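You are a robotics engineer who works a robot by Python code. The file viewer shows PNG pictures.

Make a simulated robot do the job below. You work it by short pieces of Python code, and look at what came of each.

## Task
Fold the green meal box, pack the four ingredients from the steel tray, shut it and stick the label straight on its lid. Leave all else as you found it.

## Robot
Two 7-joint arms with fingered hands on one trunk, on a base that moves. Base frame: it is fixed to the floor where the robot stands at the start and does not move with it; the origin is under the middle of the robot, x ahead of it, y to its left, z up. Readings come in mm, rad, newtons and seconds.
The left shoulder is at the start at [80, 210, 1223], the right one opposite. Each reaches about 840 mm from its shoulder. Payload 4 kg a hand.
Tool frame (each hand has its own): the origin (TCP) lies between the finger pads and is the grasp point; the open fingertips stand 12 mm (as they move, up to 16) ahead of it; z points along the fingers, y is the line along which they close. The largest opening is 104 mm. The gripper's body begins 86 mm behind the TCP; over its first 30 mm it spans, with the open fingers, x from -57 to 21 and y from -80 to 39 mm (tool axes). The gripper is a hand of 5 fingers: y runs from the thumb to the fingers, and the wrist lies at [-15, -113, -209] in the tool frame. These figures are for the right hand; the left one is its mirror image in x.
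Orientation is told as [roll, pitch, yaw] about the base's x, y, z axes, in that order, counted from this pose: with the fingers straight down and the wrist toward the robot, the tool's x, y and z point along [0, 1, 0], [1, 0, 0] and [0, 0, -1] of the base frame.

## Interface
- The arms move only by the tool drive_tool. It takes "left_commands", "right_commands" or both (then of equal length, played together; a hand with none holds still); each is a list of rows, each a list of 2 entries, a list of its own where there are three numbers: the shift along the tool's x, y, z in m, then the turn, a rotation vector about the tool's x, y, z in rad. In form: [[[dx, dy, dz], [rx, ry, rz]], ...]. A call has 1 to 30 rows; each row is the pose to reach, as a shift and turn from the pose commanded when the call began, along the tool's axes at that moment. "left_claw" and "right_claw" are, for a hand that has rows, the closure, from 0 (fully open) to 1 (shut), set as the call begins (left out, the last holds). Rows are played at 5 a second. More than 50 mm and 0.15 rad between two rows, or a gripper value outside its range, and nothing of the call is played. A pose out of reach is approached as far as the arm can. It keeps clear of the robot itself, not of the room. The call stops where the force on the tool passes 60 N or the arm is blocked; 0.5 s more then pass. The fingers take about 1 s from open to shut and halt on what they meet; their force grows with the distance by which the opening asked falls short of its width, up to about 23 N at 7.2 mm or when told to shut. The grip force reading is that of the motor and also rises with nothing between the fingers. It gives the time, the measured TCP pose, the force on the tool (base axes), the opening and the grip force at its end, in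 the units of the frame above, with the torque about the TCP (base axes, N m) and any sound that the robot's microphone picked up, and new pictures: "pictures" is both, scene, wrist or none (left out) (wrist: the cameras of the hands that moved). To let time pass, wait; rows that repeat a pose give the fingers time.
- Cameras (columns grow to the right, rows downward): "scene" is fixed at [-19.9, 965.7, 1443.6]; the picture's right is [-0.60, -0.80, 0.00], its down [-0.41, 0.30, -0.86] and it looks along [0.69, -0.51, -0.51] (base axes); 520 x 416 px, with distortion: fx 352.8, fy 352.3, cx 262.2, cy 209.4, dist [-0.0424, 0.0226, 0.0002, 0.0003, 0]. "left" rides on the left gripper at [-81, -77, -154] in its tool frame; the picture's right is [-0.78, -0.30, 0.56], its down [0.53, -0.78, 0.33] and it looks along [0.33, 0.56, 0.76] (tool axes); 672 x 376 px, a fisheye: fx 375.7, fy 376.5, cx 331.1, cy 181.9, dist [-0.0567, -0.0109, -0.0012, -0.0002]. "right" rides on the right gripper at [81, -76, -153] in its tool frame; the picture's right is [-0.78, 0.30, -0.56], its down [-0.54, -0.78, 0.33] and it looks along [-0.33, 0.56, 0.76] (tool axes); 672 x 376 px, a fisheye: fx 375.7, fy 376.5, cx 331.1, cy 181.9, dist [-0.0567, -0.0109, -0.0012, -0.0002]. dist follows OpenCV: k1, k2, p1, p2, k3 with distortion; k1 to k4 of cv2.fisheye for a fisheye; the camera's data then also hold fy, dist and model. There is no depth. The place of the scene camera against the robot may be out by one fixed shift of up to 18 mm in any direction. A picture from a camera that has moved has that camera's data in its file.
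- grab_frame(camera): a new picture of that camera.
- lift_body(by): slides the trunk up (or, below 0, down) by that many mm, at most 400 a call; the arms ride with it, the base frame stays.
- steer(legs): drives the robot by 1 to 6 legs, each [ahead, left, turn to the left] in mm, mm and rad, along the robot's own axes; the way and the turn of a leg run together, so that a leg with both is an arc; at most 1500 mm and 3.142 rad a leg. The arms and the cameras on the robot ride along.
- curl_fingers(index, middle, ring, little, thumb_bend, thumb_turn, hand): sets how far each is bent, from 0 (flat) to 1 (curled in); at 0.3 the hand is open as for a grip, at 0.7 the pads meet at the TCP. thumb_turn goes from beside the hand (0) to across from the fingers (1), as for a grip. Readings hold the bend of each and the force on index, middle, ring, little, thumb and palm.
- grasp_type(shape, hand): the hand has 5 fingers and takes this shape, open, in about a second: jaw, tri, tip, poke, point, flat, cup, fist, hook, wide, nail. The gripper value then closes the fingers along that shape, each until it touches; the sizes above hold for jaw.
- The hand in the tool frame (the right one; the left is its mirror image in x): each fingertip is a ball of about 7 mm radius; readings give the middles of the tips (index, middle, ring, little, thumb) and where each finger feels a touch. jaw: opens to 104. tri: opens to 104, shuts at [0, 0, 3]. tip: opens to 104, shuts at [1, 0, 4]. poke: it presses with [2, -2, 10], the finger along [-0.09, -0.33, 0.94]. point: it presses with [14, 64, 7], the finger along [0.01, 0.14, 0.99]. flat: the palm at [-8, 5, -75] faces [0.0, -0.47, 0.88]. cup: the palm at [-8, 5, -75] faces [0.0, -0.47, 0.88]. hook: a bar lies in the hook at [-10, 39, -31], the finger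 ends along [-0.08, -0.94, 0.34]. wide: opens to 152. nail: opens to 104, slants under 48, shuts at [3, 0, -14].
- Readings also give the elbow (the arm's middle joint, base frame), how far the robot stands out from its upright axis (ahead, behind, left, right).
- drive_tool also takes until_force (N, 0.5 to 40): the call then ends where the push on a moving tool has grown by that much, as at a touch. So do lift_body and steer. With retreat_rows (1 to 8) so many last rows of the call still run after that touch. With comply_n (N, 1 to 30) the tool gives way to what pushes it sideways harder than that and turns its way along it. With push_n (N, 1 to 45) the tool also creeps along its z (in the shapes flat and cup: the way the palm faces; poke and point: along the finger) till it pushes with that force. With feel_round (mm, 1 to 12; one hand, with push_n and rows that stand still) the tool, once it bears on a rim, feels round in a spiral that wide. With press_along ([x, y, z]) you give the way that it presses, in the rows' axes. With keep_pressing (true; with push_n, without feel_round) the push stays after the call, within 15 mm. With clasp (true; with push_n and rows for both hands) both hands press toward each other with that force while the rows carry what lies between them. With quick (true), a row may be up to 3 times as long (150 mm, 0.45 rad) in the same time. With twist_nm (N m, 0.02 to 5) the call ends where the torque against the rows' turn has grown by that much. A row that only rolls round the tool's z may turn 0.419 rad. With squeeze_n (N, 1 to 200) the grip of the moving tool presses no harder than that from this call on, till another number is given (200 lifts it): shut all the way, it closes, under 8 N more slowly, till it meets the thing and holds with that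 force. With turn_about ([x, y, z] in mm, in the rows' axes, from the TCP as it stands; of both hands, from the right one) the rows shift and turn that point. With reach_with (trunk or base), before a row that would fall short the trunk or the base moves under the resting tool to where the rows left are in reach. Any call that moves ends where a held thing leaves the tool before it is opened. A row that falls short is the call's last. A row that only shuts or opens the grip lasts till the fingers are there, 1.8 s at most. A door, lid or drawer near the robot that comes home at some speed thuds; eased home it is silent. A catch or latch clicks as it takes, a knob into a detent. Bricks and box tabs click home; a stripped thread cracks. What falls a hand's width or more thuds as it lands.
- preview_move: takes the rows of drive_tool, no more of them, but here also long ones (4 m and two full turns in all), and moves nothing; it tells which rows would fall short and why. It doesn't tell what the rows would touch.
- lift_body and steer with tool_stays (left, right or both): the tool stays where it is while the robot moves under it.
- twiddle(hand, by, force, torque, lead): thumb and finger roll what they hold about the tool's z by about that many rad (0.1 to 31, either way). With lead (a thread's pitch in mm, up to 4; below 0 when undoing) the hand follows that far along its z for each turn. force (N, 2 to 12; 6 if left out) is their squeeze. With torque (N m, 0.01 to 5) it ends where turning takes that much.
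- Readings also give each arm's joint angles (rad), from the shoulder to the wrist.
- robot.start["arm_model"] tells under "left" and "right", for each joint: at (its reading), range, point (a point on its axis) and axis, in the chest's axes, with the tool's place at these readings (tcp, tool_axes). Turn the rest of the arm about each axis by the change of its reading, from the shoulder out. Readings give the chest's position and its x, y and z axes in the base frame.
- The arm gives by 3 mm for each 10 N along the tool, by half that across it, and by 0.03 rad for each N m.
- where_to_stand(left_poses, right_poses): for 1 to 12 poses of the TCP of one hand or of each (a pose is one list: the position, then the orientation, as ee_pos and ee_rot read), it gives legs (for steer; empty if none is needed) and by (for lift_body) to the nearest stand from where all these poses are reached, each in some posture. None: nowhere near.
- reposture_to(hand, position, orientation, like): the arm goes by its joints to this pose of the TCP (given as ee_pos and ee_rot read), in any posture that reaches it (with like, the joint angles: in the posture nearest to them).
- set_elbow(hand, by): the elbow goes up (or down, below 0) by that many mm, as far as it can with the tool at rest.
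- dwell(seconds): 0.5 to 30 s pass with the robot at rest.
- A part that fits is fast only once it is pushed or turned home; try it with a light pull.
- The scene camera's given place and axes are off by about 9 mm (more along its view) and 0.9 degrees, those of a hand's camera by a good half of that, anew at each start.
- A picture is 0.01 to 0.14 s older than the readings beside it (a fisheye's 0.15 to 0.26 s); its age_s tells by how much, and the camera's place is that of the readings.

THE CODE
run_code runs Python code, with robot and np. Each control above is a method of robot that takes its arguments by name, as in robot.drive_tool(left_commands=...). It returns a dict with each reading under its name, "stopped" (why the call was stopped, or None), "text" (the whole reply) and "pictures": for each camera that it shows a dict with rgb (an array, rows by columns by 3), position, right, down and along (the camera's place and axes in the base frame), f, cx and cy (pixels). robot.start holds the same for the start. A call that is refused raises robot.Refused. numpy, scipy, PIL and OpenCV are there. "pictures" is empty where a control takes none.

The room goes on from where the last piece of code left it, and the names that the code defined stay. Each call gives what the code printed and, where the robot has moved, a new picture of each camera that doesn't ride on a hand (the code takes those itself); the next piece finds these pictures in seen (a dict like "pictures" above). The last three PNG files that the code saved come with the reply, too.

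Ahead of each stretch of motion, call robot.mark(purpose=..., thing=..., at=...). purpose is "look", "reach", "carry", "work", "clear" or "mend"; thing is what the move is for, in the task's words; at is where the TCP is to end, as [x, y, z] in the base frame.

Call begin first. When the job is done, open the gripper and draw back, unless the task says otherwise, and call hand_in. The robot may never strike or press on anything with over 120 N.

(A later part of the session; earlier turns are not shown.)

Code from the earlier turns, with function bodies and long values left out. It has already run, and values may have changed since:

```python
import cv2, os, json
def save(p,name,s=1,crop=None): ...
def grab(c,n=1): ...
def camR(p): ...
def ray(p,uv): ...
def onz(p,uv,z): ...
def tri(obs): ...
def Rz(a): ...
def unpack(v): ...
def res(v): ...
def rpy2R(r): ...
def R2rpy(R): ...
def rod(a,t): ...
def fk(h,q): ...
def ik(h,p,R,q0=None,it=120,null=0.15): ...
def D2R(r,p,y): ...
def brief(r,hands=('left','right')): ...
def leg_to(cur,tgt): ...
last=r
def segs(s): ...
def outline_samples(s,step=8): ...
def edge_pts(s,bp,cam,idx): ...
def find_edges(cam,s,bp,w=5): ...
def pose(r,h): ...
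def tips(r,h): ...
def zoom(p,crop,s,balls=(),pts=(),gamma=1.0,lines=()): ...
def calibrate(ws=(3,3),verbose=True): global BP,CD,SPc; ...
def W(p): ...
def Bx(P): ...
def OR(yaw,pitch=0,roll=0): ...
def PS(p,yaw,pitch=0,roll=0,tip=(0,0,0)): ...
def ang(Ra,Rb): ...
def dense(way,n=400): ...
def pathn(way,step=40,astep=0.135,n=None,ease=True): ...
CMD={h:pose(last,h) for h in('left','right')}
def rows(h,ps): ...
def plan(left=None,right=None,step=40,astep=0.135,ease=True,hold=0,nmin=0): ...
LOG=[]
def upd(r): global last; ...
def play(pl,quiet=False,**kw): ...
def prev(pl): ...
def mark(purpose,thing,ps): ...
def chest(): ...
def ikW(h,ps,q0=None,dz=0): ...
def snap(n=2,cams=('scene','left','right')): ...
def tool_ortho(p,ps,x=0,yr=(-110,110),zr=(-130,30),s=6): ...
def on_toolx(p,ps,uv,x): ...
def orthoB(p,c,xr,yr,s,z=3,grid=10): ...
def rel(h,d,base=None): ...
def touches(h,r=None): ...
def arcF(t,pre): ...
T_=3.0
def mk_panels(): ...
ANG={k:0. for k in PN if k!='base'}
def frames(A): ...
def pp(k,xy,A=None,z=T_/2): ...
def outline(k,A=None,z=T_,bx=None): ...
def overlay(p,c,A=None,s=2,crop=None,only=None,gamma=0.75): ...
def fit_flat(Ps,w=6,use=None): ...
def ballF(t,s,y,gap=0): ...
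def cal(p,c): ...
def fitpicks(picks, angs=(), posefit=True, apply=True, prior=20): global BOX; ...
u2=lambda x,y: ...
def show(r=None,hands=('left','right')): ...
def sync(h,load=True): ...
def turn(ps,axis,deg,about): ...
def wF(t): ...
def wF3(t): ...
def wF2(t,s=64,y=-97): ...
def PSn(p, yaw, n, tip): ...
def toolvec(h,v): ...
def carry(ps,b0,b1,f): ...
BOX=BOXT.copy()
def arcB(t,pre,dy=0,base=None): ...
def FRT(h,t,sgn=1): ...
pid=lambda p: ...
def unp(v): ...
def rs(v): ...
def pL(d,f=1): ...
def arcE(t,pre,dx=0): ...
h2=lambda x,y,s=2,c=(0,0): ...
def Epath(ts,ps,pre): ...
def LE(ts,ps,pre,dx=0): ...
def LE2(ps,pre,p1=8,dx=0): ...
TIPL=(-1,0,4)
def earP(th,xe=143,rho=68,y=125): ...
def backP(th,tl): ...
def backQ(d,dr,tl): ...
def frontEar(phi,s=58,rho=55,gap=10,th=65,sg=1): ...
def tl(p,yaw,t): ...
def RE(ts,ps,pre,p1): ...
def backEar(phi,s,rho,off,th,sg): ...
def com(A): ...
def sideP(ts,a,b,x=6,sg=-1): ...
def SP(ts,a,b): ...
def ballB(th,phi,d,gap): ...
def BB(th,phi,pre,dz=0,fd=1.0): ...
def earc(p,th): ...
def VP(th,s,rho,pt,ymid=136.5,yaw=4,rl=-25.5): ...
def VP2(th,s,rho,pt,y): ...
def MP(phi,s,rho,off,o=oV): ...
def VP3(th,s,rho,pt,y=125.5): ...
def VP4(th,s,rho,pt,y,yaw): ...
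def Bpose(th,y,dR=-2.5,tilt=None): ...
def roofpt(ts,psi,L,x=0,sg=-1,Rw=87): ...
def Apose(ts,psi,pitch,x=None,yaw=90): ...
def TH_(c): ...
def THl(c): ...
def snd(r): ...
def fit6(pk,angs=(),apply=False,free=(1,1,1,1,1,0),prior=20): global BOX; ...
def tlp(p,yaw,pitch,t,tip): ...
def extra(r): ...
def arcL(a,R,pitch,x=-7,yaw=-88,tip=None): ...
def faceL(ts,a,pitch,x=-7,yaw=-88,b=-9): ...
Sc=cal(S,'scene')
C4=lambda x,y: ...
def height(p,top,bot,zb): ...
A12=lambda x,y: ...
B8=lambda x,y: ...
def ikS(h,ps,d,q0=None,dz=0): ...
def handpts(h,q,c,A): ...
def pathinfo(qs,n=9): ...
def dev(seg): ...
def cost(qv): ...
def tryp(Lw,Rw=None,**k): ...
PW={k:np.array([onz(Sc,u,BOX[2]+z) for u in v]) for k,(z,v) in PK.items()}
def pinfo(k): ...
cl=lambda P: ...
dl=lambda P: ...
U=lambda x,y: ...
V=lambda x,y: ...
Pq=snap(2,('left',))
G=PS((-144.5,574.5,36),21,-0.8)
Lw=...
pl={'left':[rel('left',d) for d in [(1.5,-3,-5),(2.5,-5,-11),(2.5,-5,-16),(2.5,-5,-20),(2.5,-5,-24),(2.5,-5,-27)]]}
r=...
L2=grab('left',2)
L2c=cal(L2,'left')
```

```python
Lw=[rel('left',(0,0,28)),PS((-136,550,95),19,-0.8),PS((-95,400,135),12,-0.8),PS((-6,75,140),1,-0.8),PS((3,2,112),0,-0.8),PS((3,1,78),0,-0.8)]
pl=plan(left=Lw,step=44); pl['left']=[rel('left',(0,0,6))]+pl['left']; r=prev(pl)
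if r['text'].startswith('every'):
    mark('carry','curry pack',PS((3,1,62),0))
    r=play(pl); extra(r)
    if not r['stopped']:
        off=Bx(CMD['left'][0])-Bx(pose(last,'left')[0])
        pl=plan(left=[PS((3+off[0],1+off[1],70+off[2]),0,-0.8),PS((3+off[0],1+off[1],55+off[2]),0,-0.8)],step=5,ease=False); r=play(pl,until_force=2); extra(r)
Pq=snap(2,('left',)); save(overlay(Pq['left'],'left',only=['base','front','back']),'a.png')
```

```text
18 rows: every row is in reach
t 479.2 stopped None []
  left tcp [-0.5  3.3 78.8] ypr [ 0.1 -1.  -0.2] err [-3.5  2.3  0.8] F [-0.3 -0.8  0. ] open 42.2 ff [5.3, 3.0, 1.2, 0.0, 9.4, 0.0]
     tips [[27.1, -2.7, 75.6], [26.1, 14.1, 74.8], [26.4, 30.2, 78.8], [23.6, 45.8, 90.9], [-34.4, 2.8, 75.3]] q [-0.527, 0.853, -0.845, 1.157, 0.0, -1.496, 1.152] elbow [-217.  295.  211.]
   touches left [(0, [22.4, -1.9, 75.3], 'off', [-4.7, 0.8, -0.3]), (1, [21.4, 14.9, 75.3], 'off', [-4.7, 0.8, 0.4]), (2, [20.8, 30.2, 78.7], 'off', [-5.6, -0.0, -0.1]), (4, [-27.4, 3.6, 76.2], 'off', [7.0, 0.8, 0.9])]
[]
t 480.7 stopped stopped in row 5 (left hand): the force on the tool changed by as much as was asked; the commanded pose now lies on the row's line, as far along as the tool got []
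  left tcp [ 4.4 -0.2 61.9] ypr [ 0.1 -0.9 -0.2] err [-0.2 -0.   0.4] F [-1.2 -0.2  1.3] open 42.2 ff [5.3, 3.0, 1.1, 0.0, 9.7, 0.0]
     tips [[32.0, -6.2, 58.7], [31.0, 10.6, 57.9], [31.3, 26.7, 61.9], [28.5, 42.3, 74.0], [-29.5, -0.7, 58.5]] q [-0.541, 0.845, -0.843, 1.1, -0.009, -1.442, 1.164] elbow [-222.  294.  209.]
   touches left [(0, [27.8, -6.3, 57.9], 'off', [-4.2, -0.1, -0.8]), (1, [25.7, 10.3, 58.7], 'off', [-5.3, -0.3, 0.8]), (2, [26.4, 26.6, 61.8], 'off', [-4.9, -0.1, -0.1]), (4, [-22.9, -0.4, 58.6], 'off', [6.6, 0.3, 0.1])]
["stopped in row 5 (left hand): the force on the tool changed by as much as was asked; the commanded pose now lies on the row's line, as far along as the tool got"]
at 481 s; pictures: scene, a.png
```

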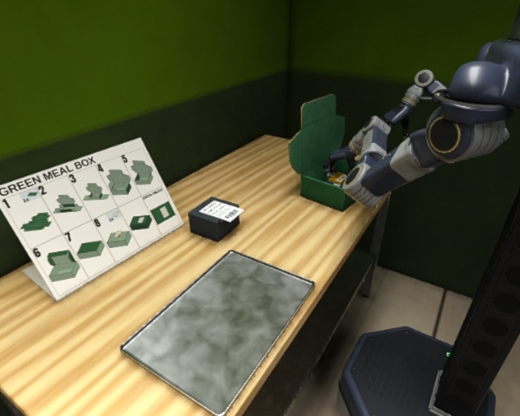

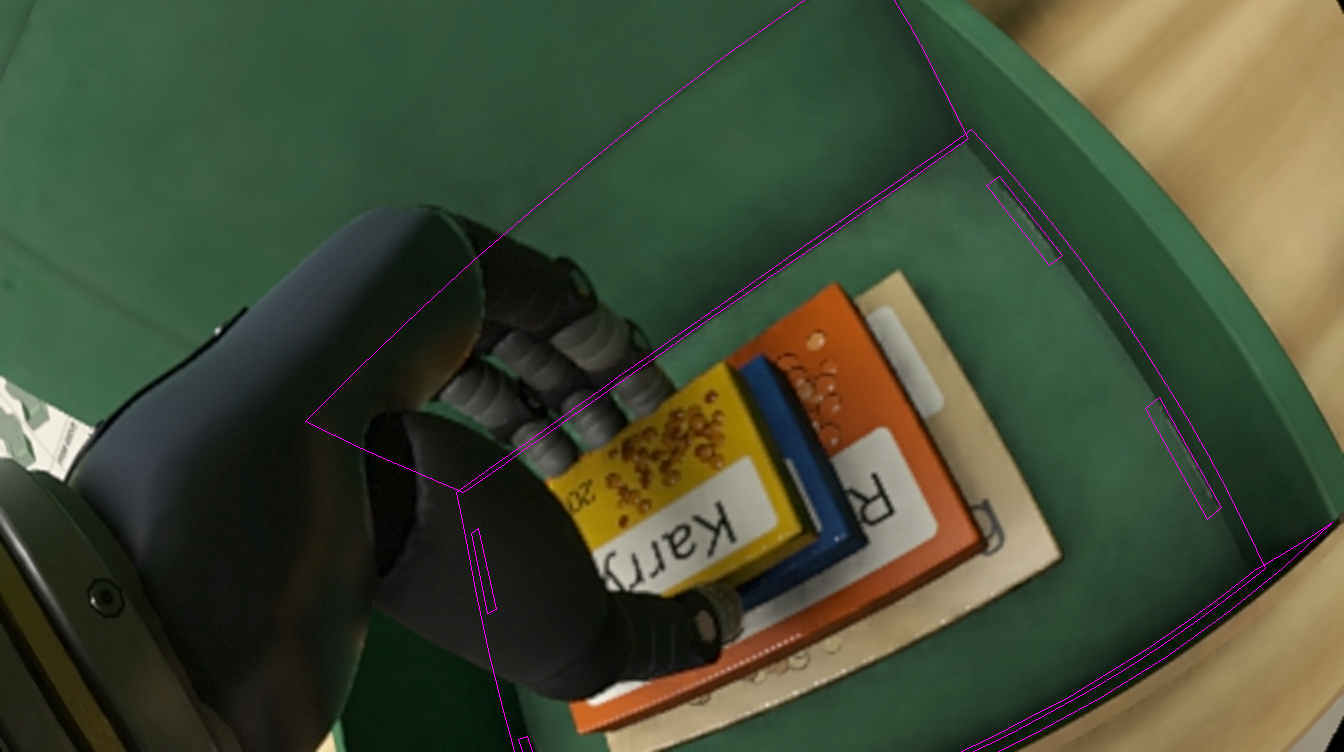

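```python
print(TIPL, T_)
def HSo(h,psi,tilt=0):
    s=1 if h=='left' else -1; a=np.radians(psi); t=np.radians(tilt)
    y=np.array([np.cos(a),s*np.sin(a),0]); z=np.array([np.sin(a),-s*np.cos(a),0])*np.cos(t)+np.array([0,0,-np.sin(t)])
    return Rz(BOX[3])@np.c_[np.cross(y,z),y,z]
PINL=np.array([-1,0,4.]); PINR=np.array([1,0,4.])
def HS(h,p,psi,tilt=0):
    R=HSo(h,psi,tilt); return (W(p)-R@(PINL if h=='left' else PINR),R)
def pin(h,phi,th,back,rh=126,rr=53):
    s=1 if h=='left' else -1; k='dustL' if s>0 else 'dustR'
    A=dict(ANG); A.update({'back':back,'lid':th,k:phi}); return pp(k,(170+rh,s*(116+rr)),A)
for a in [(0,2,84.3),(45,2,85),(100,2,86),(100,20,89),(100,40,90)]: print(a,pin('left',*a).round(1),pin('right',*a).round(1))
def standchest(x,y,hd,dz=0): return W([x,y,0])*[1,1,0]+[0,0,1225+dz], Rz(BOX[3]+np.radians(hd))
def ikC(h,ps,C,q0):
    c,A=C; q,ep,er,pts=ik(h,A.T@(ps[0]-c),A.T@ps[1],q0); return q,ep,er,Bx(pts@A.T+c)
seqs=[('pre',lambda h:HS(h,pin(h,0,2,84.3)+np.array([-20,(55 if h=='left' else -55),0]),20)),('pinch',lambda h:HS(h,pin(h,0,2,84.3),15)),('45',lambda h:HS(h,pin(h,45,2,85),55)),('100',lambda h:HS(h,pin(h,100,2,86),72)),('20',lambda h:HS(h,pin(h,100,20,89),72,8)),('40',lambda h:HS(h,pin(h,100,40,90),72,15))]
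for X in (-470,-520,-570):
    C=standchest(X,0,0); print('stand',X)
    for h in ('left',):
        q=[0.3,0.7,-0.8,1.5,0,-1,0.0]
        for n,f in seqs:
            q,ep,er,J=ikC(h,f(h),C,q); print('  ',h,n,q.round(2),round(ep,1),round(er,2),'elbow',J[3].round(0),'wrist',J[5].round(0))
```

```text
(-1, 0, 4) 3.0
(0, 2, 84.3) [103.4 169.  209.8] [ 103.4 -169.   209.8]
(45, 2, 85) [ 63.4 153.5 212. ] [  63.4 -153.5  212. ]
(100, 2, 86) [ 45.  106.8 212. ] [  45.  -106.8  212. ]
(100, 20, 89) [ -1.9 106.8 186.6] [  -1.9 -106.8  186.6]
(100, 40, 90) [-34.  106.8 147.5] [ -34.  -106.8  147.5]
stand -470
   left pre [ 0.42  0.24  0.15  1.48  1.47 -1.15  0.17] 0.0 0.0 elbow [-344.  228.  129.] wrist [-96. 386. 194.]
   left pinch [ 0.27  0.28  0.16  1.43  1.45 -1.09  0.16] 0.0 0.0 elbow [-329.  224.  132.] wrist [-61. 346. 194.]
   left 45 [ 0.81 -0.29 -0.75  1.9   0.35 -0.14  1.03] 0.0 0.0 elbow [-470.  148.  141.] wrist [-176.  183.  196.]
   left 100 [ 0.89 -0.4  -1.18  1.82  1.34  0.57 -0.16] 0.0 0.0 elbow [-484.  125.  151.] wrist [-193.   65.  196.]
   left 20 [ 0.59 -0.5  -0.94  1.93  1.43  0.63 -0.32] 0.0 0.0 elbow [-530.  138.  167.] wrist [-240.   65.  200.]
   left 40 [ 0.46 -0.59 -0.83  1.94  1.43  0.66 -0.35] 0.0 0.0 elbow [-559.  143.  184.] wrist [-269.   64.  187.]
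stand -520
   left pre [ 0.28  0.39  0.28  1.31  1.41 -1.12  0.12] 0.0 0.0 elbow [-348.  231.  140.] wrist [-96. 386. 194.]
   left pinch [ 0.12  0.45  0.34  1.23  1.38 -1.1   0.1 ] 0.0 0.0 elbow [-329.  217.  147.] wrist [-61. 346. 194.]
   left 45 [ 0.45 -0.02 -0.54  1.76 -0.65 -0.21  2.2 ] 0.0 0.0 elbow [-468.  209.  125.] wrist [-176.  183.  196.]
   left 100 [-0.21  0.06 -0.33  1.69 -1.41 -0.89  2.92] 0.0 0.0 elbow [-442.  217.  125.] wrist [-193.   65.  196.]
   left 20 [ 0.12 -0.1  -0.69  1.82 -1.36 -0.93  2.75] 0.0 0.0 elbow [-489.  217.  128.] wrist [-240.   65.  201.]
   left 40 [ 0.4  -0.3  -0.88  1.85 -1.43 -0.83  2.66] 0.0 0.0 elbow [-540.  185.  142.] wrist [-269.   64.  187.]
stand -570
   left pre [ 0.18  0.56  0.42  1.09  1.33 -1.12  0.05] 0.0 0.0 elbow [-350.  227.  161.] wrist [-96. 386. 194.]
   left pinch [ 0.05  0.63  0.48  1.    1.29 -1.12  0.01] 0.0 0.0 elbow [-329.  210.  173.] wrist [-61. 346. 194.]
   left 45 [-0.94  0.25  1.02  1.59  0.22 -0.17  1.14] 0.0 0.0 elbow [-468.  148.  132.] wrist [-176.  183.  196.]
   left 100 [-1.45  0.69  1.6   1.53  0.67  0.22  0.22] 0.0 0.0 elbow [-490.   17.  195.] wrist [-193.   65.  196.]
   left 20 [-1.65  0.84  1.88  1.69  0.55  0.12  0.16] 0.0 0.0 elbow [-529.  -14.  228.] wrist [-240.   65.  201.]
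   left 40 [-1.73  0.91  2.03  1.73  0.3   0.09  0.31] 0.0 0.0 elbow [-549.  -27.  248.] wrist [-269.   64.  187.]
at 481 s; pictures: none, as the robot has not moved
```

```python
seenv=set()
for r_ in LOG:
    for h in ('left','right'):
        f=r_.get(h+'_fingertips')
        if f and f[1][2]<-15 and f[0][2]>-8:
            key=(h,round(f[0][1]/12))
            if key not in seenv: seenv.add(key); print(h,r_['time_s'],r_.get(h+'_opening'),f,r_.get(h+'_bend'))
for tilt in (15,25):
  seqs=[('pre',lambda h:HS(h,pin(h,0,2,84.3)+np.array([-20,(55 if h=='left' else -55),0]),20,tilt))]+[(str(ph),lambda h,ph=ph,ps=ps:HS(h,pin(h,ph,2,85),ps,tilt)) for ph,ps in ((0,15),(20,35),(35,47),(50,56),(65,63),(80,68),(100,72))]+[('th20',lambda h:HS(h,pin(h,100,20,89),72,tilt)),('th40',lambda h:HS(h,pin(h,100,40,90),72,tilt))]
  for X in (-520,):
    C=standchest(X,0,0); print('stand',X,'tilt',tilt)
    for h in ('left',):
        q=[0.3,0.7,-0.8,1.5,0,-1,0.0]
        for n,f in seqs:
            q,ep,er,J=ikC(h,f(h),C,q); print('  ',h,n,q.round(2),round(ep,1),round(er,2),'elbow',J[3].round(0),'wrist',J[5].round(0))
```

```text
right 3.6 97.8 [[-0.2, 57.5, 2.2], [-9.4, -4.5, -41.8], [-25.1, -8.1, -50.2], [-36.5, -9.8, -56.4], [-0.3, -59.3, 2.8]] [0.31, 0.9, 0.92, 0.93, 0.3, 0.97]
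left 59.6 97.9 [[0.2, 58.3, 2.7], [8.8, -3.2, -45.6], [25.1, -8.0, -50.5], [36.8, -8.6, -56.5], [-0.6, -59.9, 1.3]] [0.3, 0.92, 0.92, 0.93, 0.34, 0.97]
left 97.6 36.9 [[-1.6, 21.1, 3.6], [9.2, -4.3, -48.0], [24.1, -6.6, -57.1], [35.8, -8.5, -63.8], [-1.3, -23.2, 1.2]] [0.6, 0.94, 0.96, 0.97, 0.56, 1.0]
left 99.7 3.9 [[-2.9, -1.6, 1.7], [9.2, -4.4, -53.8], [25.8, -6.8, -61.2], [35.7, -7.3, -66.4], [0.1, -14.4, 1.5]] [0.72, 0.97, 0.99, 1.0, 0.63, 1.0]
left 111.8 4.2 [[-1.3, 8.6, 4.5], [8.9, -4.0, -47.2], [24.9, -7.0, -55.2], [36.4, -8.4, -61.7], [-0.3, -9.9, 3.5]] [0.68, 0.93, 0.95, 0.96, 0.69, 1.0]
left 206.9 46.7 [[0.1, 30.2, 4.0], [8.7, -4.1, -46.9], [25.2, -6.3, -55.2], [36.6, -7.7, -61.9], [1.0, -31.5, 3.1]] [0.52, 0.93, 0.95, 0.96, 0.52, 1.0]
stand -520 tilt 15
   left pre [ 0.59  0.43 -0.18  1.43  1.23 -1.08  0.3 ] 0.0 0.0 elbow [-355.  273.  145.] wrist [-95. 383. 250.]
   left 0 [ 0.49  0.48 -0.22  1.37  1.24 -1.02  0.31] 0.0 0.0 elbow [-338.  270.  150.] wrist [-63. 343. 250.]
   left 20 [ 0.41  0.22 -0.24  1.71  0.76 -0.72  0.74] 0.0 0.0 elbow [-402.  232.  128.] wrist [-131.  273.  251.]
   left 35 [ 0.01  0.1   0.03  1.84  0.22 -0.59  1.2 ] 0.0 0.0 elbow [-433.  209.  125.] wrist [-161.  220.  251.]
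   left 50 [-0.43  0.05  0.3   1.89 -0.34 -0.61  1.72] 0.0 0.0 elbow [-448.  206.  124.] wrist [-177.  173.  252.]
   left 65 [-0.6   0.05  0.31  1.89 -0.73 -0.74  2.08] 0.0 0.0 elbow [-448.  206.  124.] wrist [-186.  133.  252.]
   left 80 [-0.69  0.09  0.3   1.86 -0.93 -0.88  2.26] 0.0 0.0 elbow [-441.  201.  125.] wrist [-189.   99.  253.]
   left 100 [-0.8   0.15  0.31  1.8  -1.07 -0.99  2.37] 0.0 0.0 elbow [-429.  188.  126.] wrist [-186.   64.  253.]
   left th20 [-0.24 -0.04 -0.37  1.88 -1.17 -1.06  2.53] 0.0 0.0 elbow [-470.  224.  126.] wrist [-237.   64.  226.]
   left th40 [ 0.39 -0.29 -0.87  1.85 -1.43 -0.84  2.67] 0.0 0.0 elbow [-540.  187.  141.] wrist [-269.   64.  187.]
stand -520 tilt 25
   left pre [ 0.63  0.48 -0.27  1.5   1.05 -1.13  0.41] 0.0 0.0 elbow [-346.  287.  151.] wrist [-92. 373. 286.]
   left 0 [ 0.53  0.53 -0.32  1.44  1.06 -1.07  0.42] 0.0 0.0 elbow [-328.  284.  157.] wrist [-61. 333. 286.]
   left 20 [ 0.43  0.29 -0.31  1.76  0.53 -0.89  0.89] 0.0 0.0 elbow [-382.  244.  133.] wrist [-125.  265.  287.]
   left 35 [-0.06  0.18  0.08  1.88  0.09 -0.85  1.2 ] 0.0 0.0 elbow [-407.  206.  127.] wrist [-153.  213.  287.]
   left 50 [-0.56  0.16  0.45  1.93 -0.3  -0.86  1.51] 0.0 0.0 elbow [-422.  187.  126.] wrist [-169.  168.  288.]
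   left 65 [-0.69  0.16  0.43  1.93 -0.6  -0.95  1.78] 0.0 0.0 elbow [-424.  184.  126.] wrist [-177.  128.  288.]
   left 80 [-0.83  0.2   0.47  1.89 -0.8  -1.04  1.94] 0.0 0.0 elbow [-421.  173.  128.] wrist [-179.   95.  288.]
   left 100 [-0.92  0.26  0.48  1.83 -0.95 -1.12  2.06] 0.0 0.0 elbow [-414.  157.  131.] wrist [-177.   61.  288.]
   left th20 [-0.59  0.05 -0.01  1.93 -0.99 -1.22  2.25] 0.0 0.0 elbow [-447.  213.  124.] wrist [-227.   61.  262.]
   left th40 [ 0.38 -0.18 -0.95  1.92 -1.16 -1.06  2.35] 0.0 0.0 elbow [-509.  200.  132.] wrist [-259.   61.  223.]
at 481 s; pictures: none, as the robot has not moved
```

```python
cur=np.array(last['robot x, y, heading']); st=W([-520,0,0]); tgt=np.array([st[0],st[1],BOX[3]]); print(cur,tgt,Bx([cur[0],cur[1],800]).round(0),leg_to(cur,tgt))
def before(ps):
    Rm=Rz(cur[2]-tgt[2]); return (Rm@(ps[0]-[tgt[0],tgt[1],0])+[cur[0],cur[1],0],Rm@ps[1])
def PRE(h,tilt=20): return HS(h,pin(h,0,2,84.3)+np.array([-14,(52 if h=='left' else -52),18]),15,tilt)
print('card corner',Bx(onz(Sc,h2(1102,562,6,(0,130)),800.2)).round(0),Bx(onz(Sc,h2(343,1025,6,(0,130)),800.2)).round(0))
def foldseq(h,psiE=72,tilt=20,phiE=100):
    fr=[(0,15),(20,35),(35,47),(50,56),(65,63),(80,68),(100,72)]
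    return [HS(h,pin(h,ph*phiE/100,2,85),15+(ps-15)*(psiE-15)/57,tilt) for ph,ps in fr]+[HS(h,pin(h,phiE,20,89),psiE,tilt),HS(h,pin(h,phiE,40,90),psiE,tilt)]
for psiE,tL,tR in [(72,20,20),(66,20,20),(60,20,20),(72,32,10)]:
    Lw=[rel('left',(0,0,60)),PS((-10,200,170),-10),before(HS('left',(-10,270,210),25,35)),before(PRE('left',tL))]+[before(p) for p in foldseq('left',psiE,tL)]
    Rw_=[CMD['right'],CMD['right'],before(HS('right',(-10,-270,210),25,35)),before(PRE('right',tR))]+[before(p) for p in foldseq('right',psiE,tR)]
    r=robot.preview_move(left_commands=rows('left',Lw),right_commands=rows('right',Rw_)); print(psiE,tL,tR,[l[:230] for l in r['text'].split('\n') if 'fingertips' not in l])
```

```text
[228.8   59.7    0.32] [218.06 -98.35   0.21] [-477.  152.   -0.] [-51.24209519091691, -149.9779282872096, -0.10921738425694921]
card corner [275. 524.   0.] [239. 948.   0.]
72 20 20 ['every row is in reach']
66 20 20 ['every row is in reach']
60 20 20 ['every row is in reach']
72 32 10 ['every row is in reach']
at 481 s; pictures: scene
```

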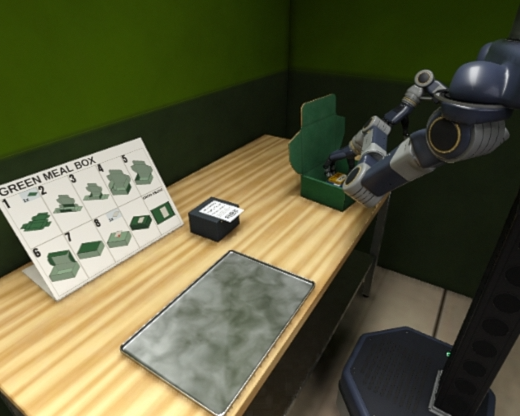

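```python
EL=before(HS('left',(-10,270,210),25,35))
Lw=[rel('left',(0,0,30)),rel('left',(-2,4,58)),PS((-12,150,160),-8),EL]
pl=plan(left=Lw,step=42); pl['left']=[CMD['left']]+pl['left']; r=prev(pl); print(Bx(EL[0]))
if r['text'].startswith('every'):
    mark('clear','curry pack',EL)
    r=play({'left':pl['left'][:3]},left_claw=0.55,quiet=True,squeeze_n=200)
    Pq=snap(1,('left',)); save(overlay(Pq['left'],'left',only=['base']),'a.png')
    r=play({'left':pl['left'][3:]}); extra(r)
    if not r['stopped']:
        cur=np.array(last['robot x, y, heading'])
        mark('reach','side flaps of the lid',HS('left',(-10,270,210),25,35))
        r=upd(robot.steer(legs=[leg_to(cur,tgt)])); sync('left',False); sync('right',False); show(r); extra(r); print(r['robot x, y, heading'],tgt)
        Pq=snap(2); save(overlay(Pq['left'],'left'),'b.png'); save(overlay(Pq['scene'],'scene',s=4,crop=(230,80,450,270)),'c.png')
```

```text
16 rows: every row is in reach
[ -1.51 479.75 211.48]
t 485.9 stopped None []
  left tcp [  0.1 476.8 211.2] ypr [ 30.9  -0.2 -54.9] err [ 1.6 -2.9 -0.3] F [-0.6 -0.1 -0.9] open 69.3 ff [0.1, 0.1, 0.1, 0.0, 0.0, 0.0]
     tips [[38.7, 492.1, 213.9], [33.1, 500.2, 201.3], [28.5, 512.1, 188.4], [18.4, 527.3, 184.1], [-34.8, 453.2, 208.2]] q [0.74, 0.323, -0.15, 1.864, 0.89, -1.415, 0.421] elbow [-373.  428.  129.]
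[]
t 487.9 stopped None []
  left tcp [ -8.2 273.4 211.2] ypr [ 24.8  -0.2 -54.8] err [0. 0. 0.] F [-0.2 -0.3  0.1] open 69.3 ff [0.0, 0.1, 0.0, 0.0, 0.0, 0.0]
     tips [[31.8, 284.5, 213.9], [27.1, 293.1, 201.3], [23.7, 305.5, 188.4], [15.3, 321.7, 184.1], [-45.5, 253.7, 208.2]] q [0.738, 0.326, -0.15, 1.864, 0.887, -1.415, 0.422] elbow [-385.  267.  129.]
  right tcp [-175.4 -427.8  155.9] ypr [53.7  2.8 -0.9] err [0. 0. 0.] F [-0.3 -1.1  0.7] open 101.6 ff [0.0, 0.0, 0.0, 0.1, 0.1, 0.0]
     tips [[-145.9, -377.8, 150.7], [-131.9, -386.8, 149.7], [-118.4, -396.0, 152.1], [-107.5, -407.0, 171.9], [-210.5, -475.7, 156.8]] q [1.684, 0.925, -1.077, 1.651, 1.47, -1.773, -1.11] elbow [-483. -437.  234.]
[]
[214.9, -99.6, 0.212] [218.06 -98.35   0.21]
at 488 s; pictures: scene, a.png, b.png, c.png
```

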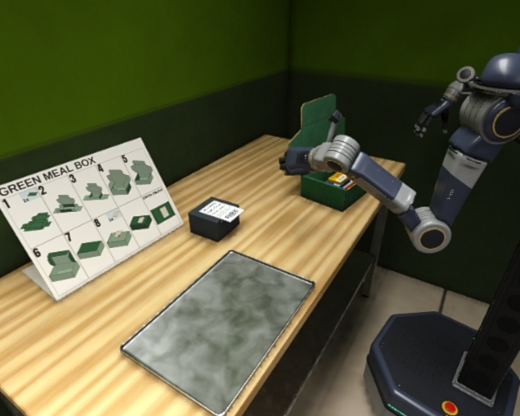

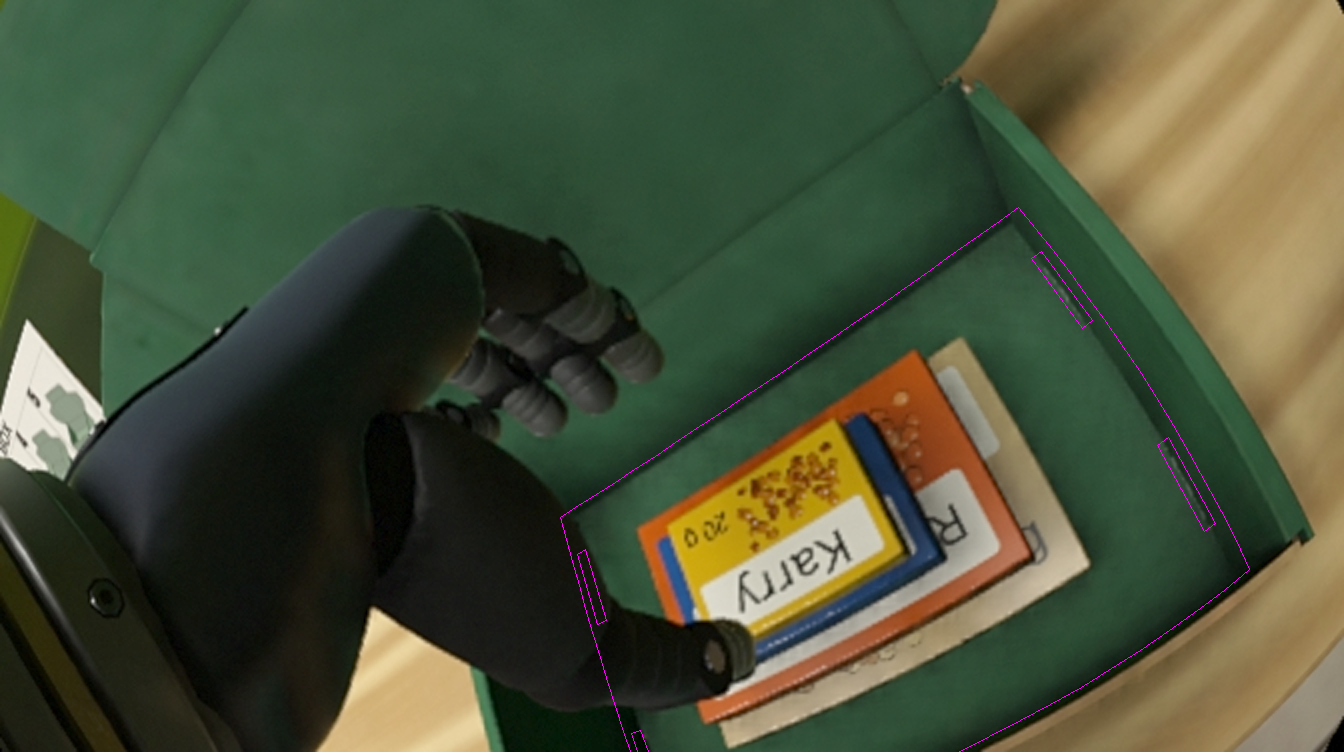

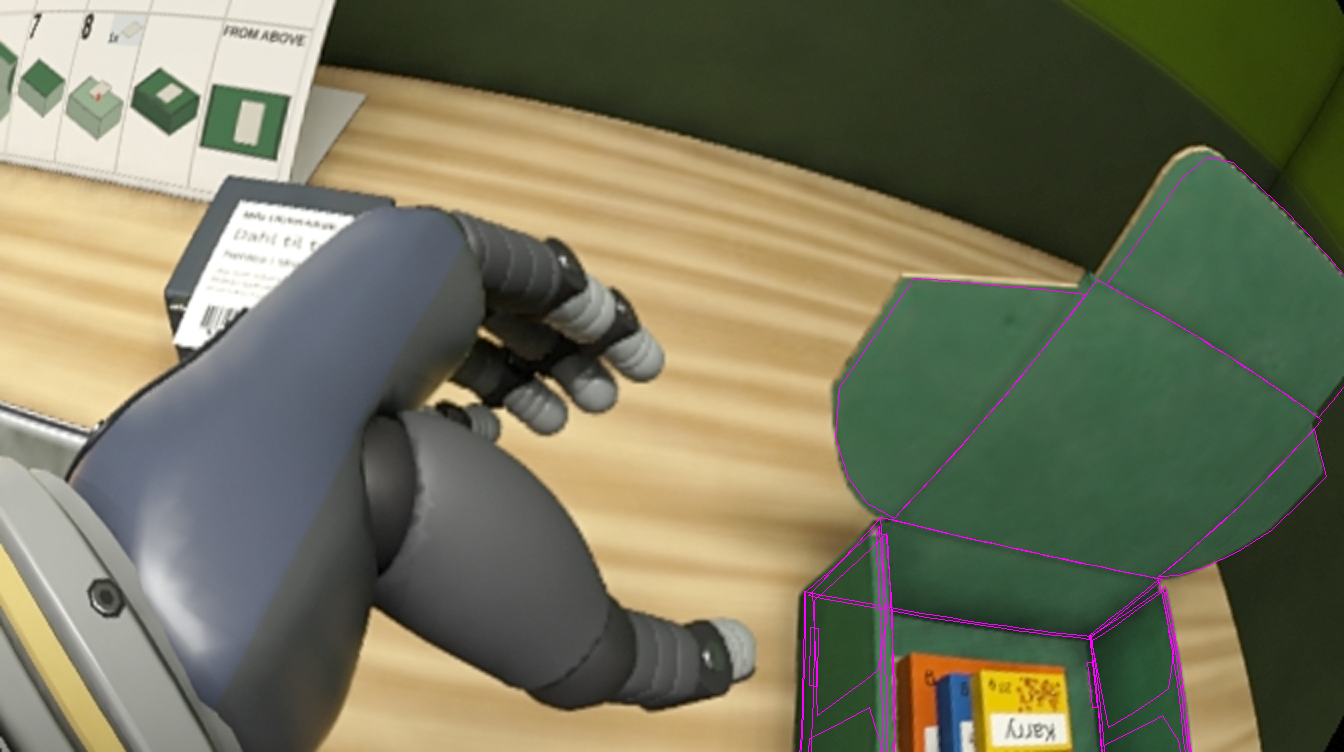

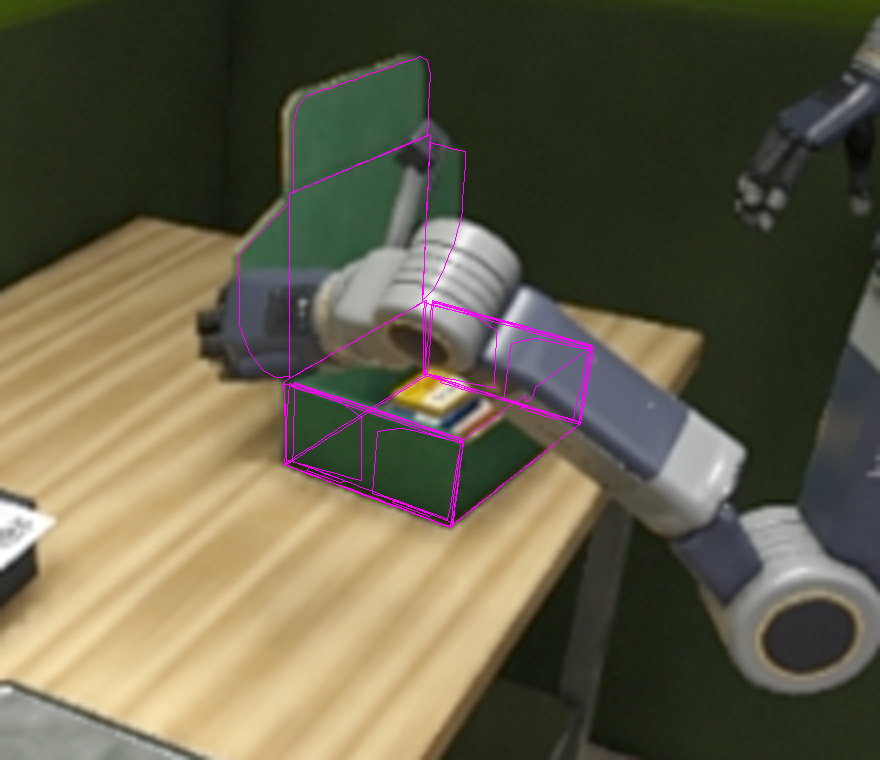

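```python
LC=grab('left',10); LCc=cal(LC,'left')
save(zoom(LCc,(0,0,200,190),6),'a.png')
save(zoom(LCc,(92,34,154,88),18),'b.png')
save(zoom(LCc,(390,60,672,376),3),'c.png')
```

```text
at 488 s; pictures: a.png, b.png, c.png
```

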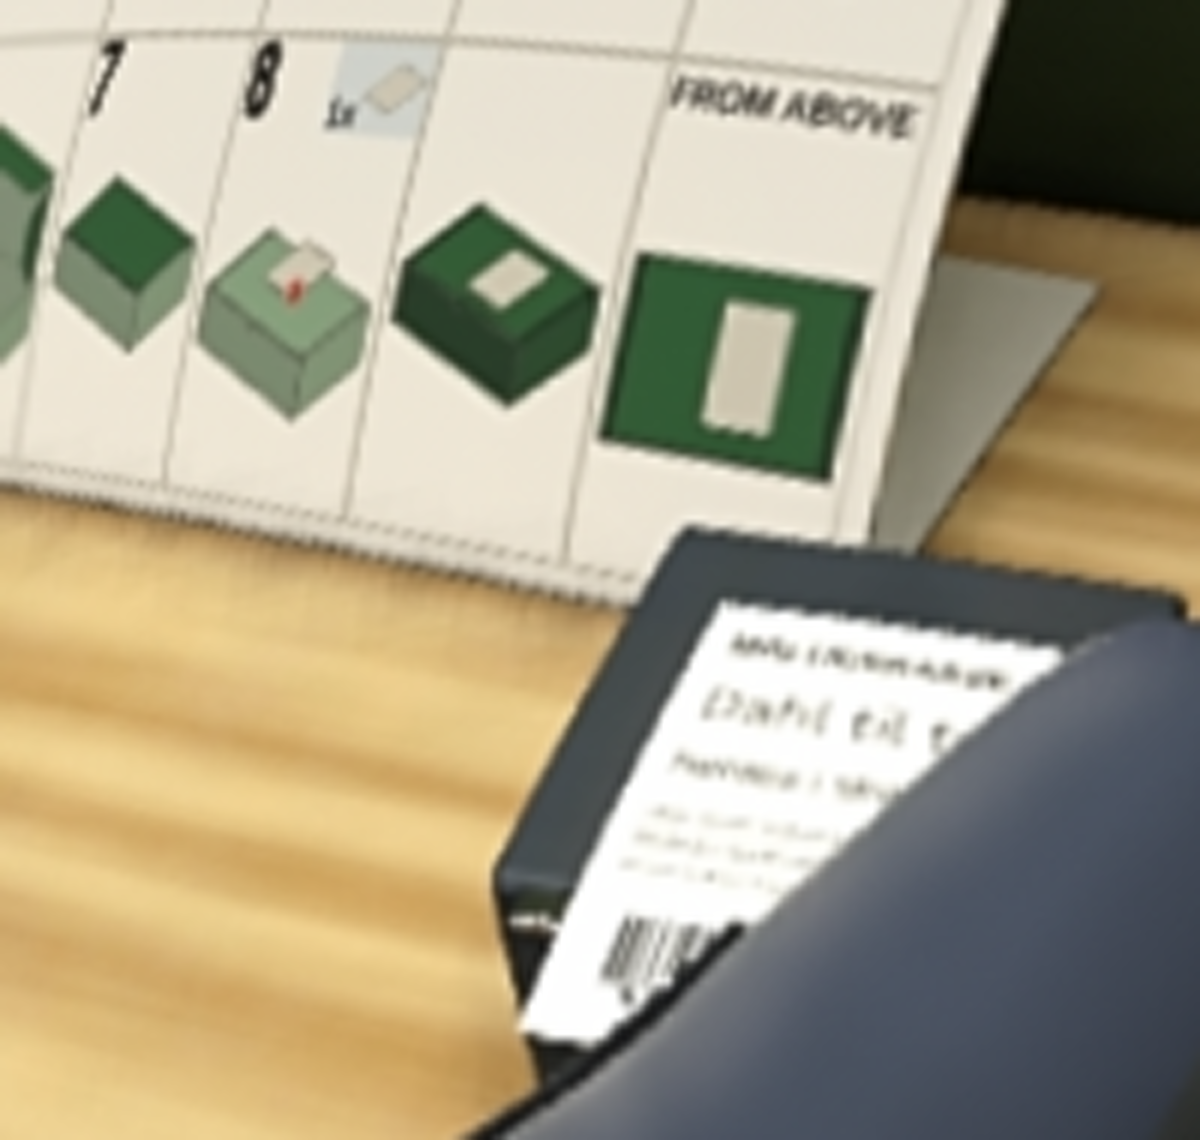

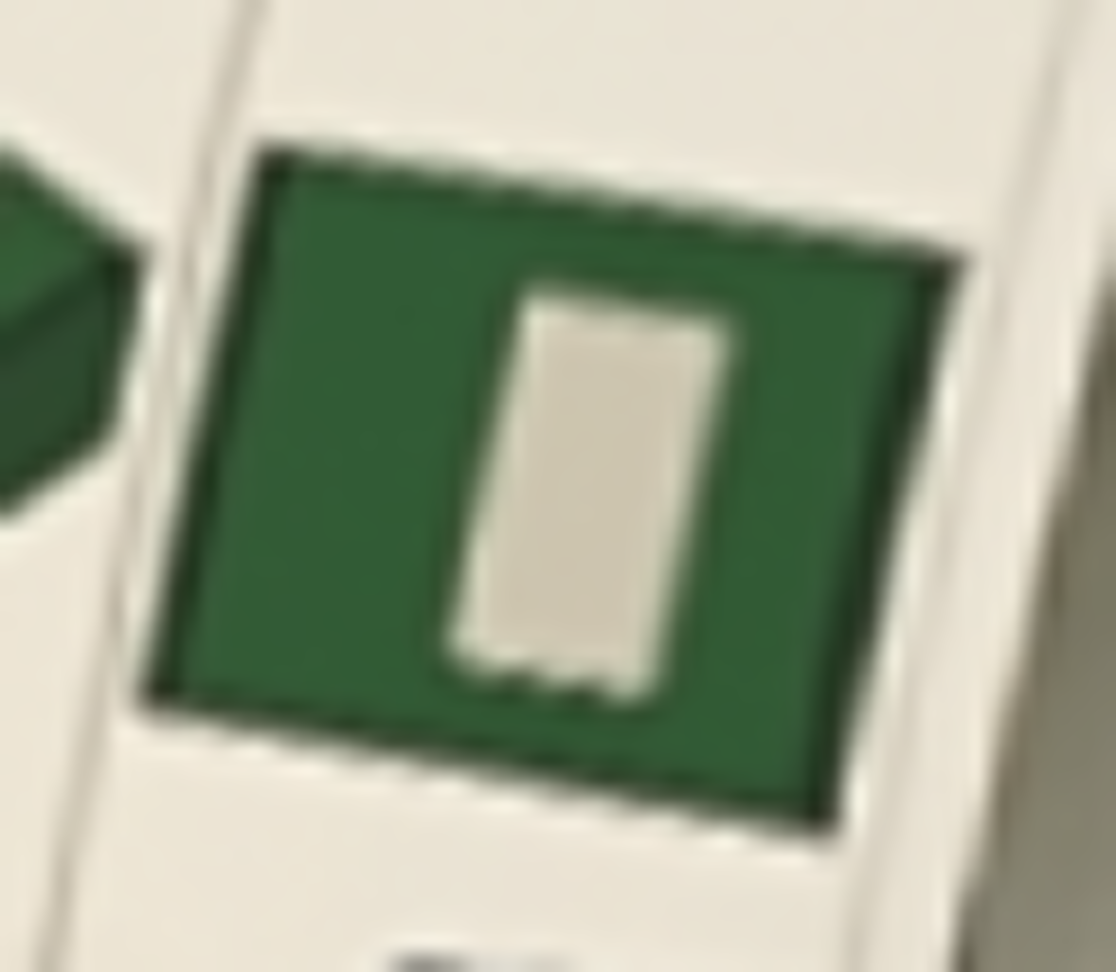

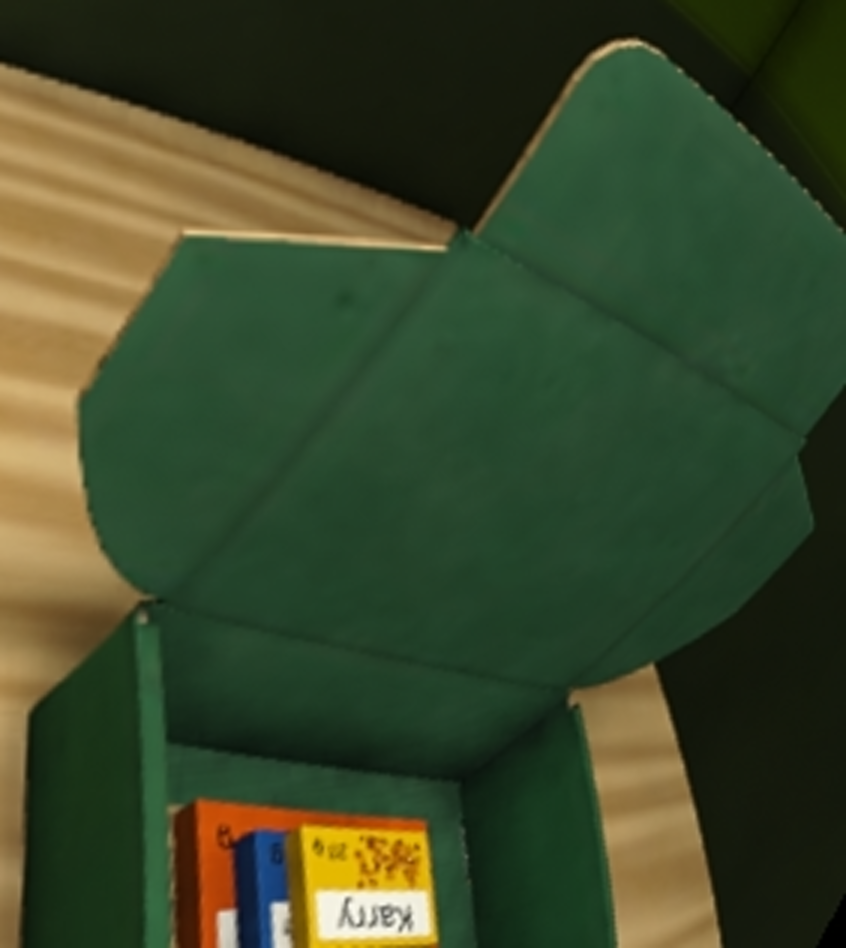

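```python
def und(p,uv):
    d=ray(p,np.array(uv))@camR(p).T; return d[:,:2]/d[:,2:]
Q=lambda L:[h2(x,y,18,(92,34)) for x,y in L]
Hm=cv2.getPerspectiveTransform(und(LCc,Q([(258,140),(968,255),(830,838),(137,708)])).astype(np.float32),np.float32([(88.5,129),(88.5,-129),(-88.5,-129),(-88.5,129)]))
lb=cv2.perspectiveTransform(und(LCc,Q([(523,290),(733,320),(655,702),(443,664)])).astype(np.float32)[None],Hm)[0]; print('label on card',lb.round(1).tolist(),lb.mean(0))
Z=lambda x,y:h2(x,y,3,(390,60))
pk=[('left',LC,'dustL',(307,190.2),3,Z(184,236)),('left',LC,'dustR',(307,-190.2),3,Z(813,527)),('left',LC,'lid',(340,-117.5),3,Z(806,440)),('left',LC,'lid',(340,117.5),3,Z(464,231)),('left',LC,'base',(87.5,128),0,Z(29,713)),('left',LC,'base',(86,-119.5),3,Z(462,781))]
fit6(pk,('lid',),free=(1,1,1,0,0,0))
pl=plan(left=[PRE('left')],right=[HS('right',(-50,-320,205),30,50),PRE('right')],step=42); r=prev(pl)
if r['text'].startswith('every'):
    mark('reach','side flaps of the lid',PRE('left'))
    try: r=upd(robot.grasp_type(shape='tip',hand='both'))
    except robot.Refused as e:
        print(e); r=upd(robot.grasp_type(shape='tip',hand='left')); r=upd(robot.grasp_type(shape='tip',hand='right'))
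    r=play(pl,left_claw=0.55,right_claw=0.55); extra(r)
    Pq=snap(3); save(overlay(Pq['left'],'left'),'a.png'); save(overlay(Pq['right'],'right'),'b.png'); save(overlay(Pq['scene'],'scene',s=4,crop=(230,80,450,270)),'c.png')
```

```text
label on card [[56.29999923706055, 19.799999237060547], [57.79999923706055, -55.70000076293945], [-58.29999923706055, -59.0], [-58.599998474121094, 18.700000762939453]] [ -0.72 -19.07]
dx,dy,yaw,roll,pitch,dz [-3.08  2.34  0.42  0.    0.    0.  ] {'lid': 0.2} res [1.9 0.4 0.3 0.2 1.4 2.8]
18 rows: every row is in reach
no such shape or hand
t 494.6 stopped None []
  left tcp [ 86.4 223.5 226.3] ypr [ 15.2   0.2 -69.9] err [-1.9 -1.5 -2. ] F [-0.2 -0.3  0.4] open 46.1 ff [0.1, 0.0, 0.0, 0.0, 0.0, 0.1]
     tips [[116.6, 228.5, 224.3], [71.0, 267.6, 233.9], [64.4, 279.3, 221.5], [60.4, 289.5, 213.8], [57.1, 212.6, 225.8]] q [0.553, 0.539, -0.15, 1.429, 1.159, -1.206, 0.347] elbow [-325.  285.  157.]
  right tcp [  85.7 -223.3  227.2] ypr [-14.9  -0.2  70.1] err [-2.6  1.7 -1.1] F [ 0.6  0.7 -0.2] open 45.6 ff [0.1, 0.1, 0.0, 0.0, 0.1, 0.0]
     tips [[116.6, -227.0, 225.7], [69.0, -268.3, 234.9], [63.9, -280.0, 222.6], [59.5, -288.9, 214.0], [55.5, -212.3, 226.6]] q [0.967, 0.642, -0.764, 1.431, 1.419, -0.979, 0.408] elbow [-356. -357.  171.]
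[]
at 495 s; pictures: scene, a.png, b.png, c.png
```

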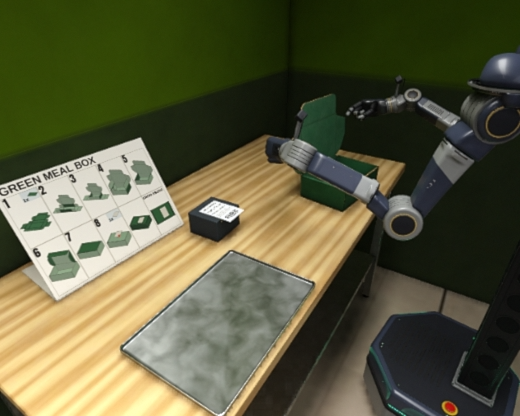

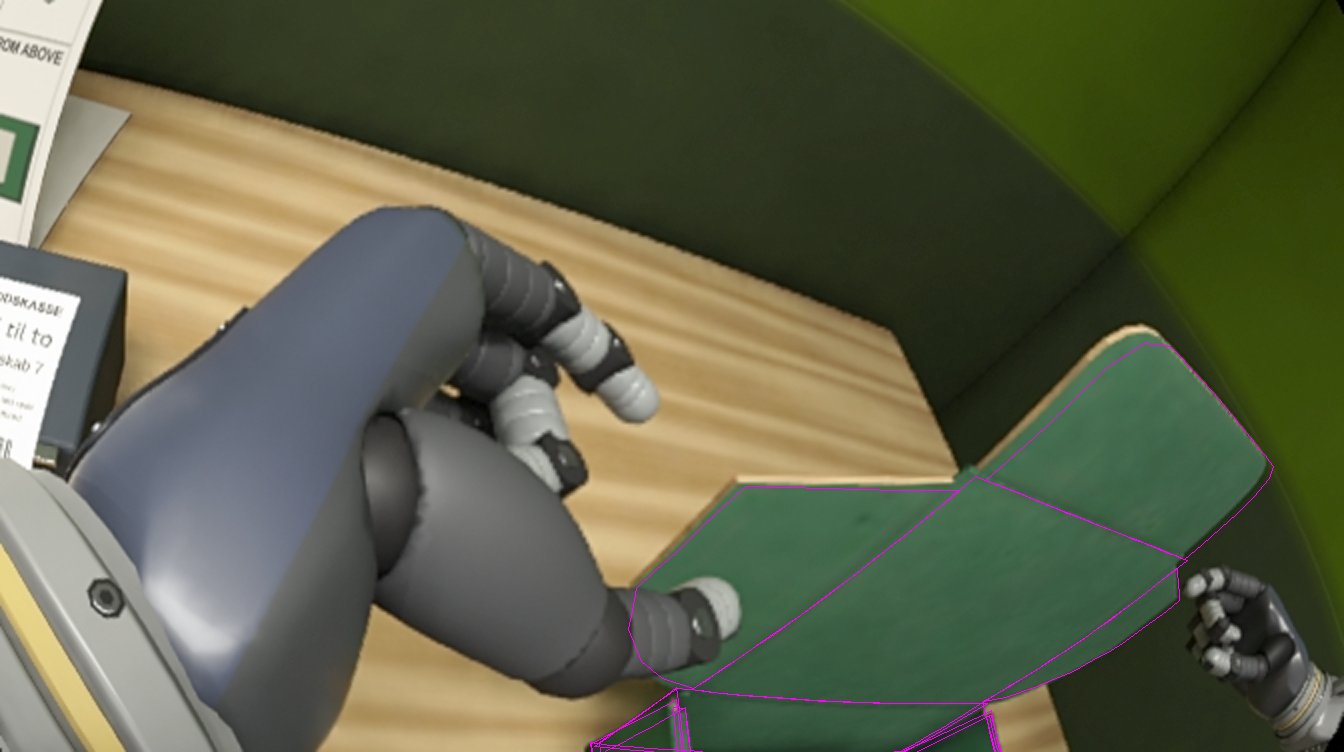

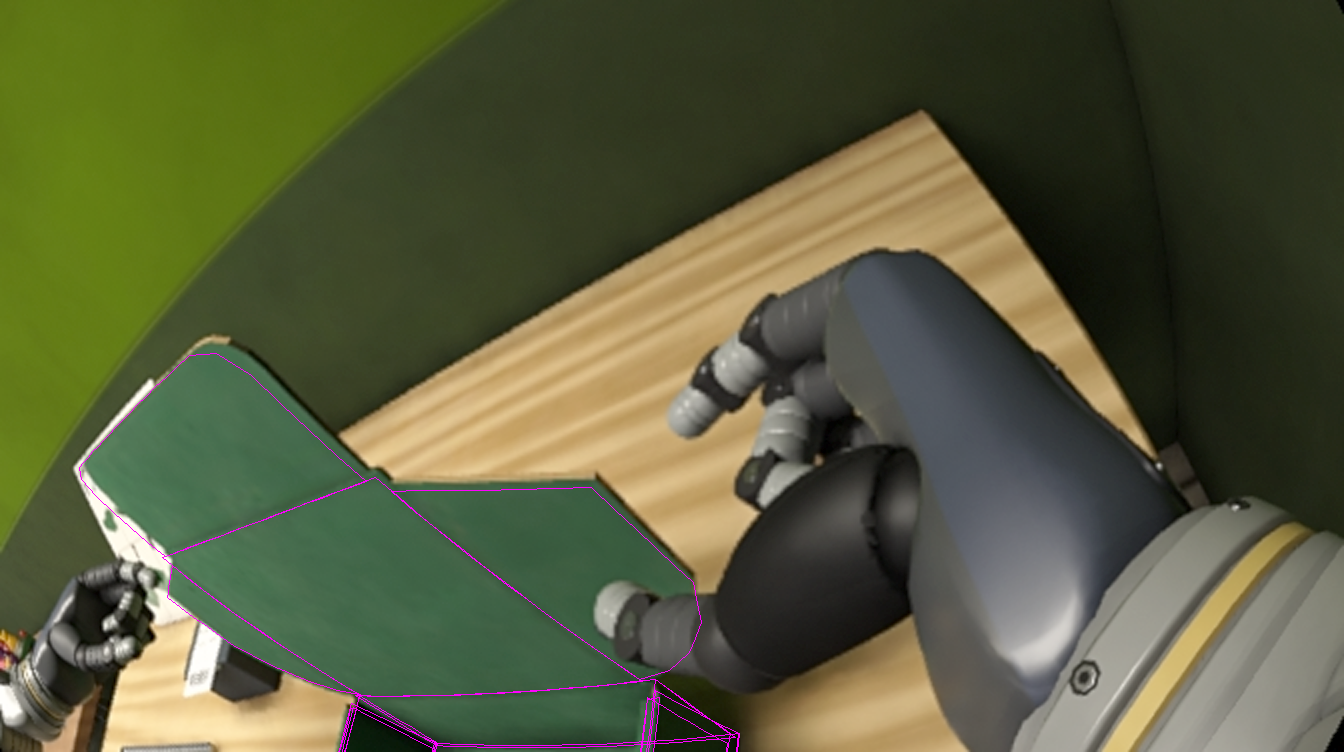

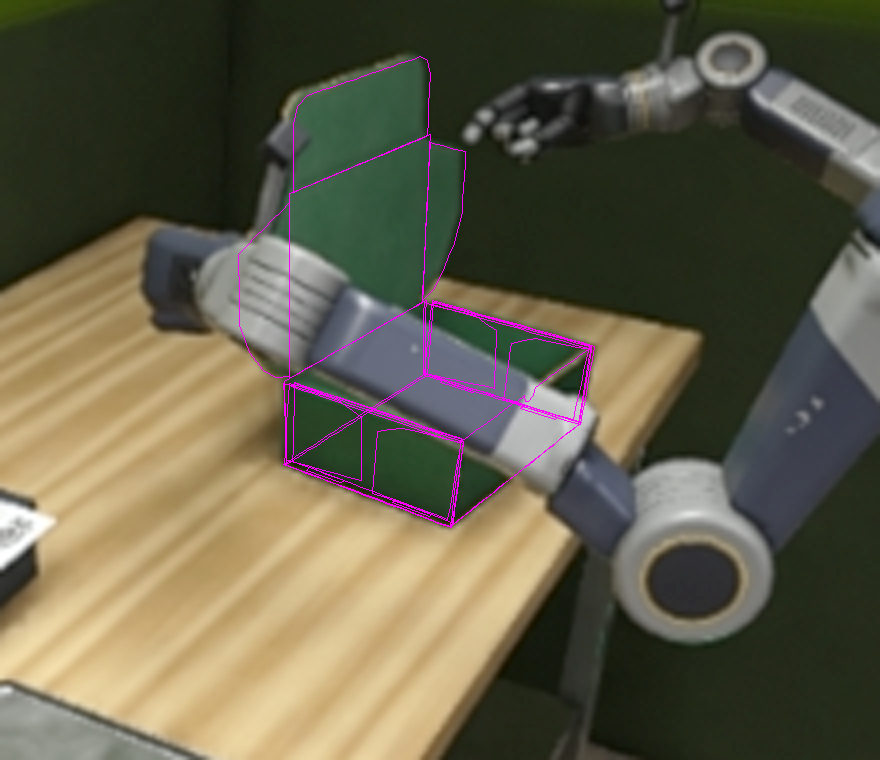

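```python
Lc=cal(Pq['left'],'left'); Rc=cal(Pq['right'],'right')
save(zoom(Lc,(300,150,660,376),4),'a.png'); save(zoom(Rc,(20,150,380,376),4),'b.png')
for k,(u,v),m in [('dustL',((738,484),(167,598)),('dustL',(307,190.2))),('dustR',((1179,600),(596,479)),('dustR',(307,-190.2))),('lidL',((969,470),(163,556)),('lid',(340,117.5))),('lidR',((1188,560),(380,469)),('lid',(340,-117.5)))]:
    X,e=tri([(Lc,h2(*u)),(Rc,h2(*v))]); print(k,Bx(X).round(1),e,pp(m[0],m[1],z=3).round(1))
```

```text
dustL [102.1 192.3 220.2] [0.4, 0.4] [102.1 190.2 220.9]
dustR [ 103.5 -192.   220.9] [0.8, 0.8] [ 102.1 -190.2  220.9]
lidL [106.  119.5 253.3] [0.3, 0.3] [104.1 117.5 253.9]
lidR [ 105.1 -121.3  254.5] [0.8, 0.8] [ 104.1 -117.5  253.9]
at 495 s; pictures: a.png, b.png
```

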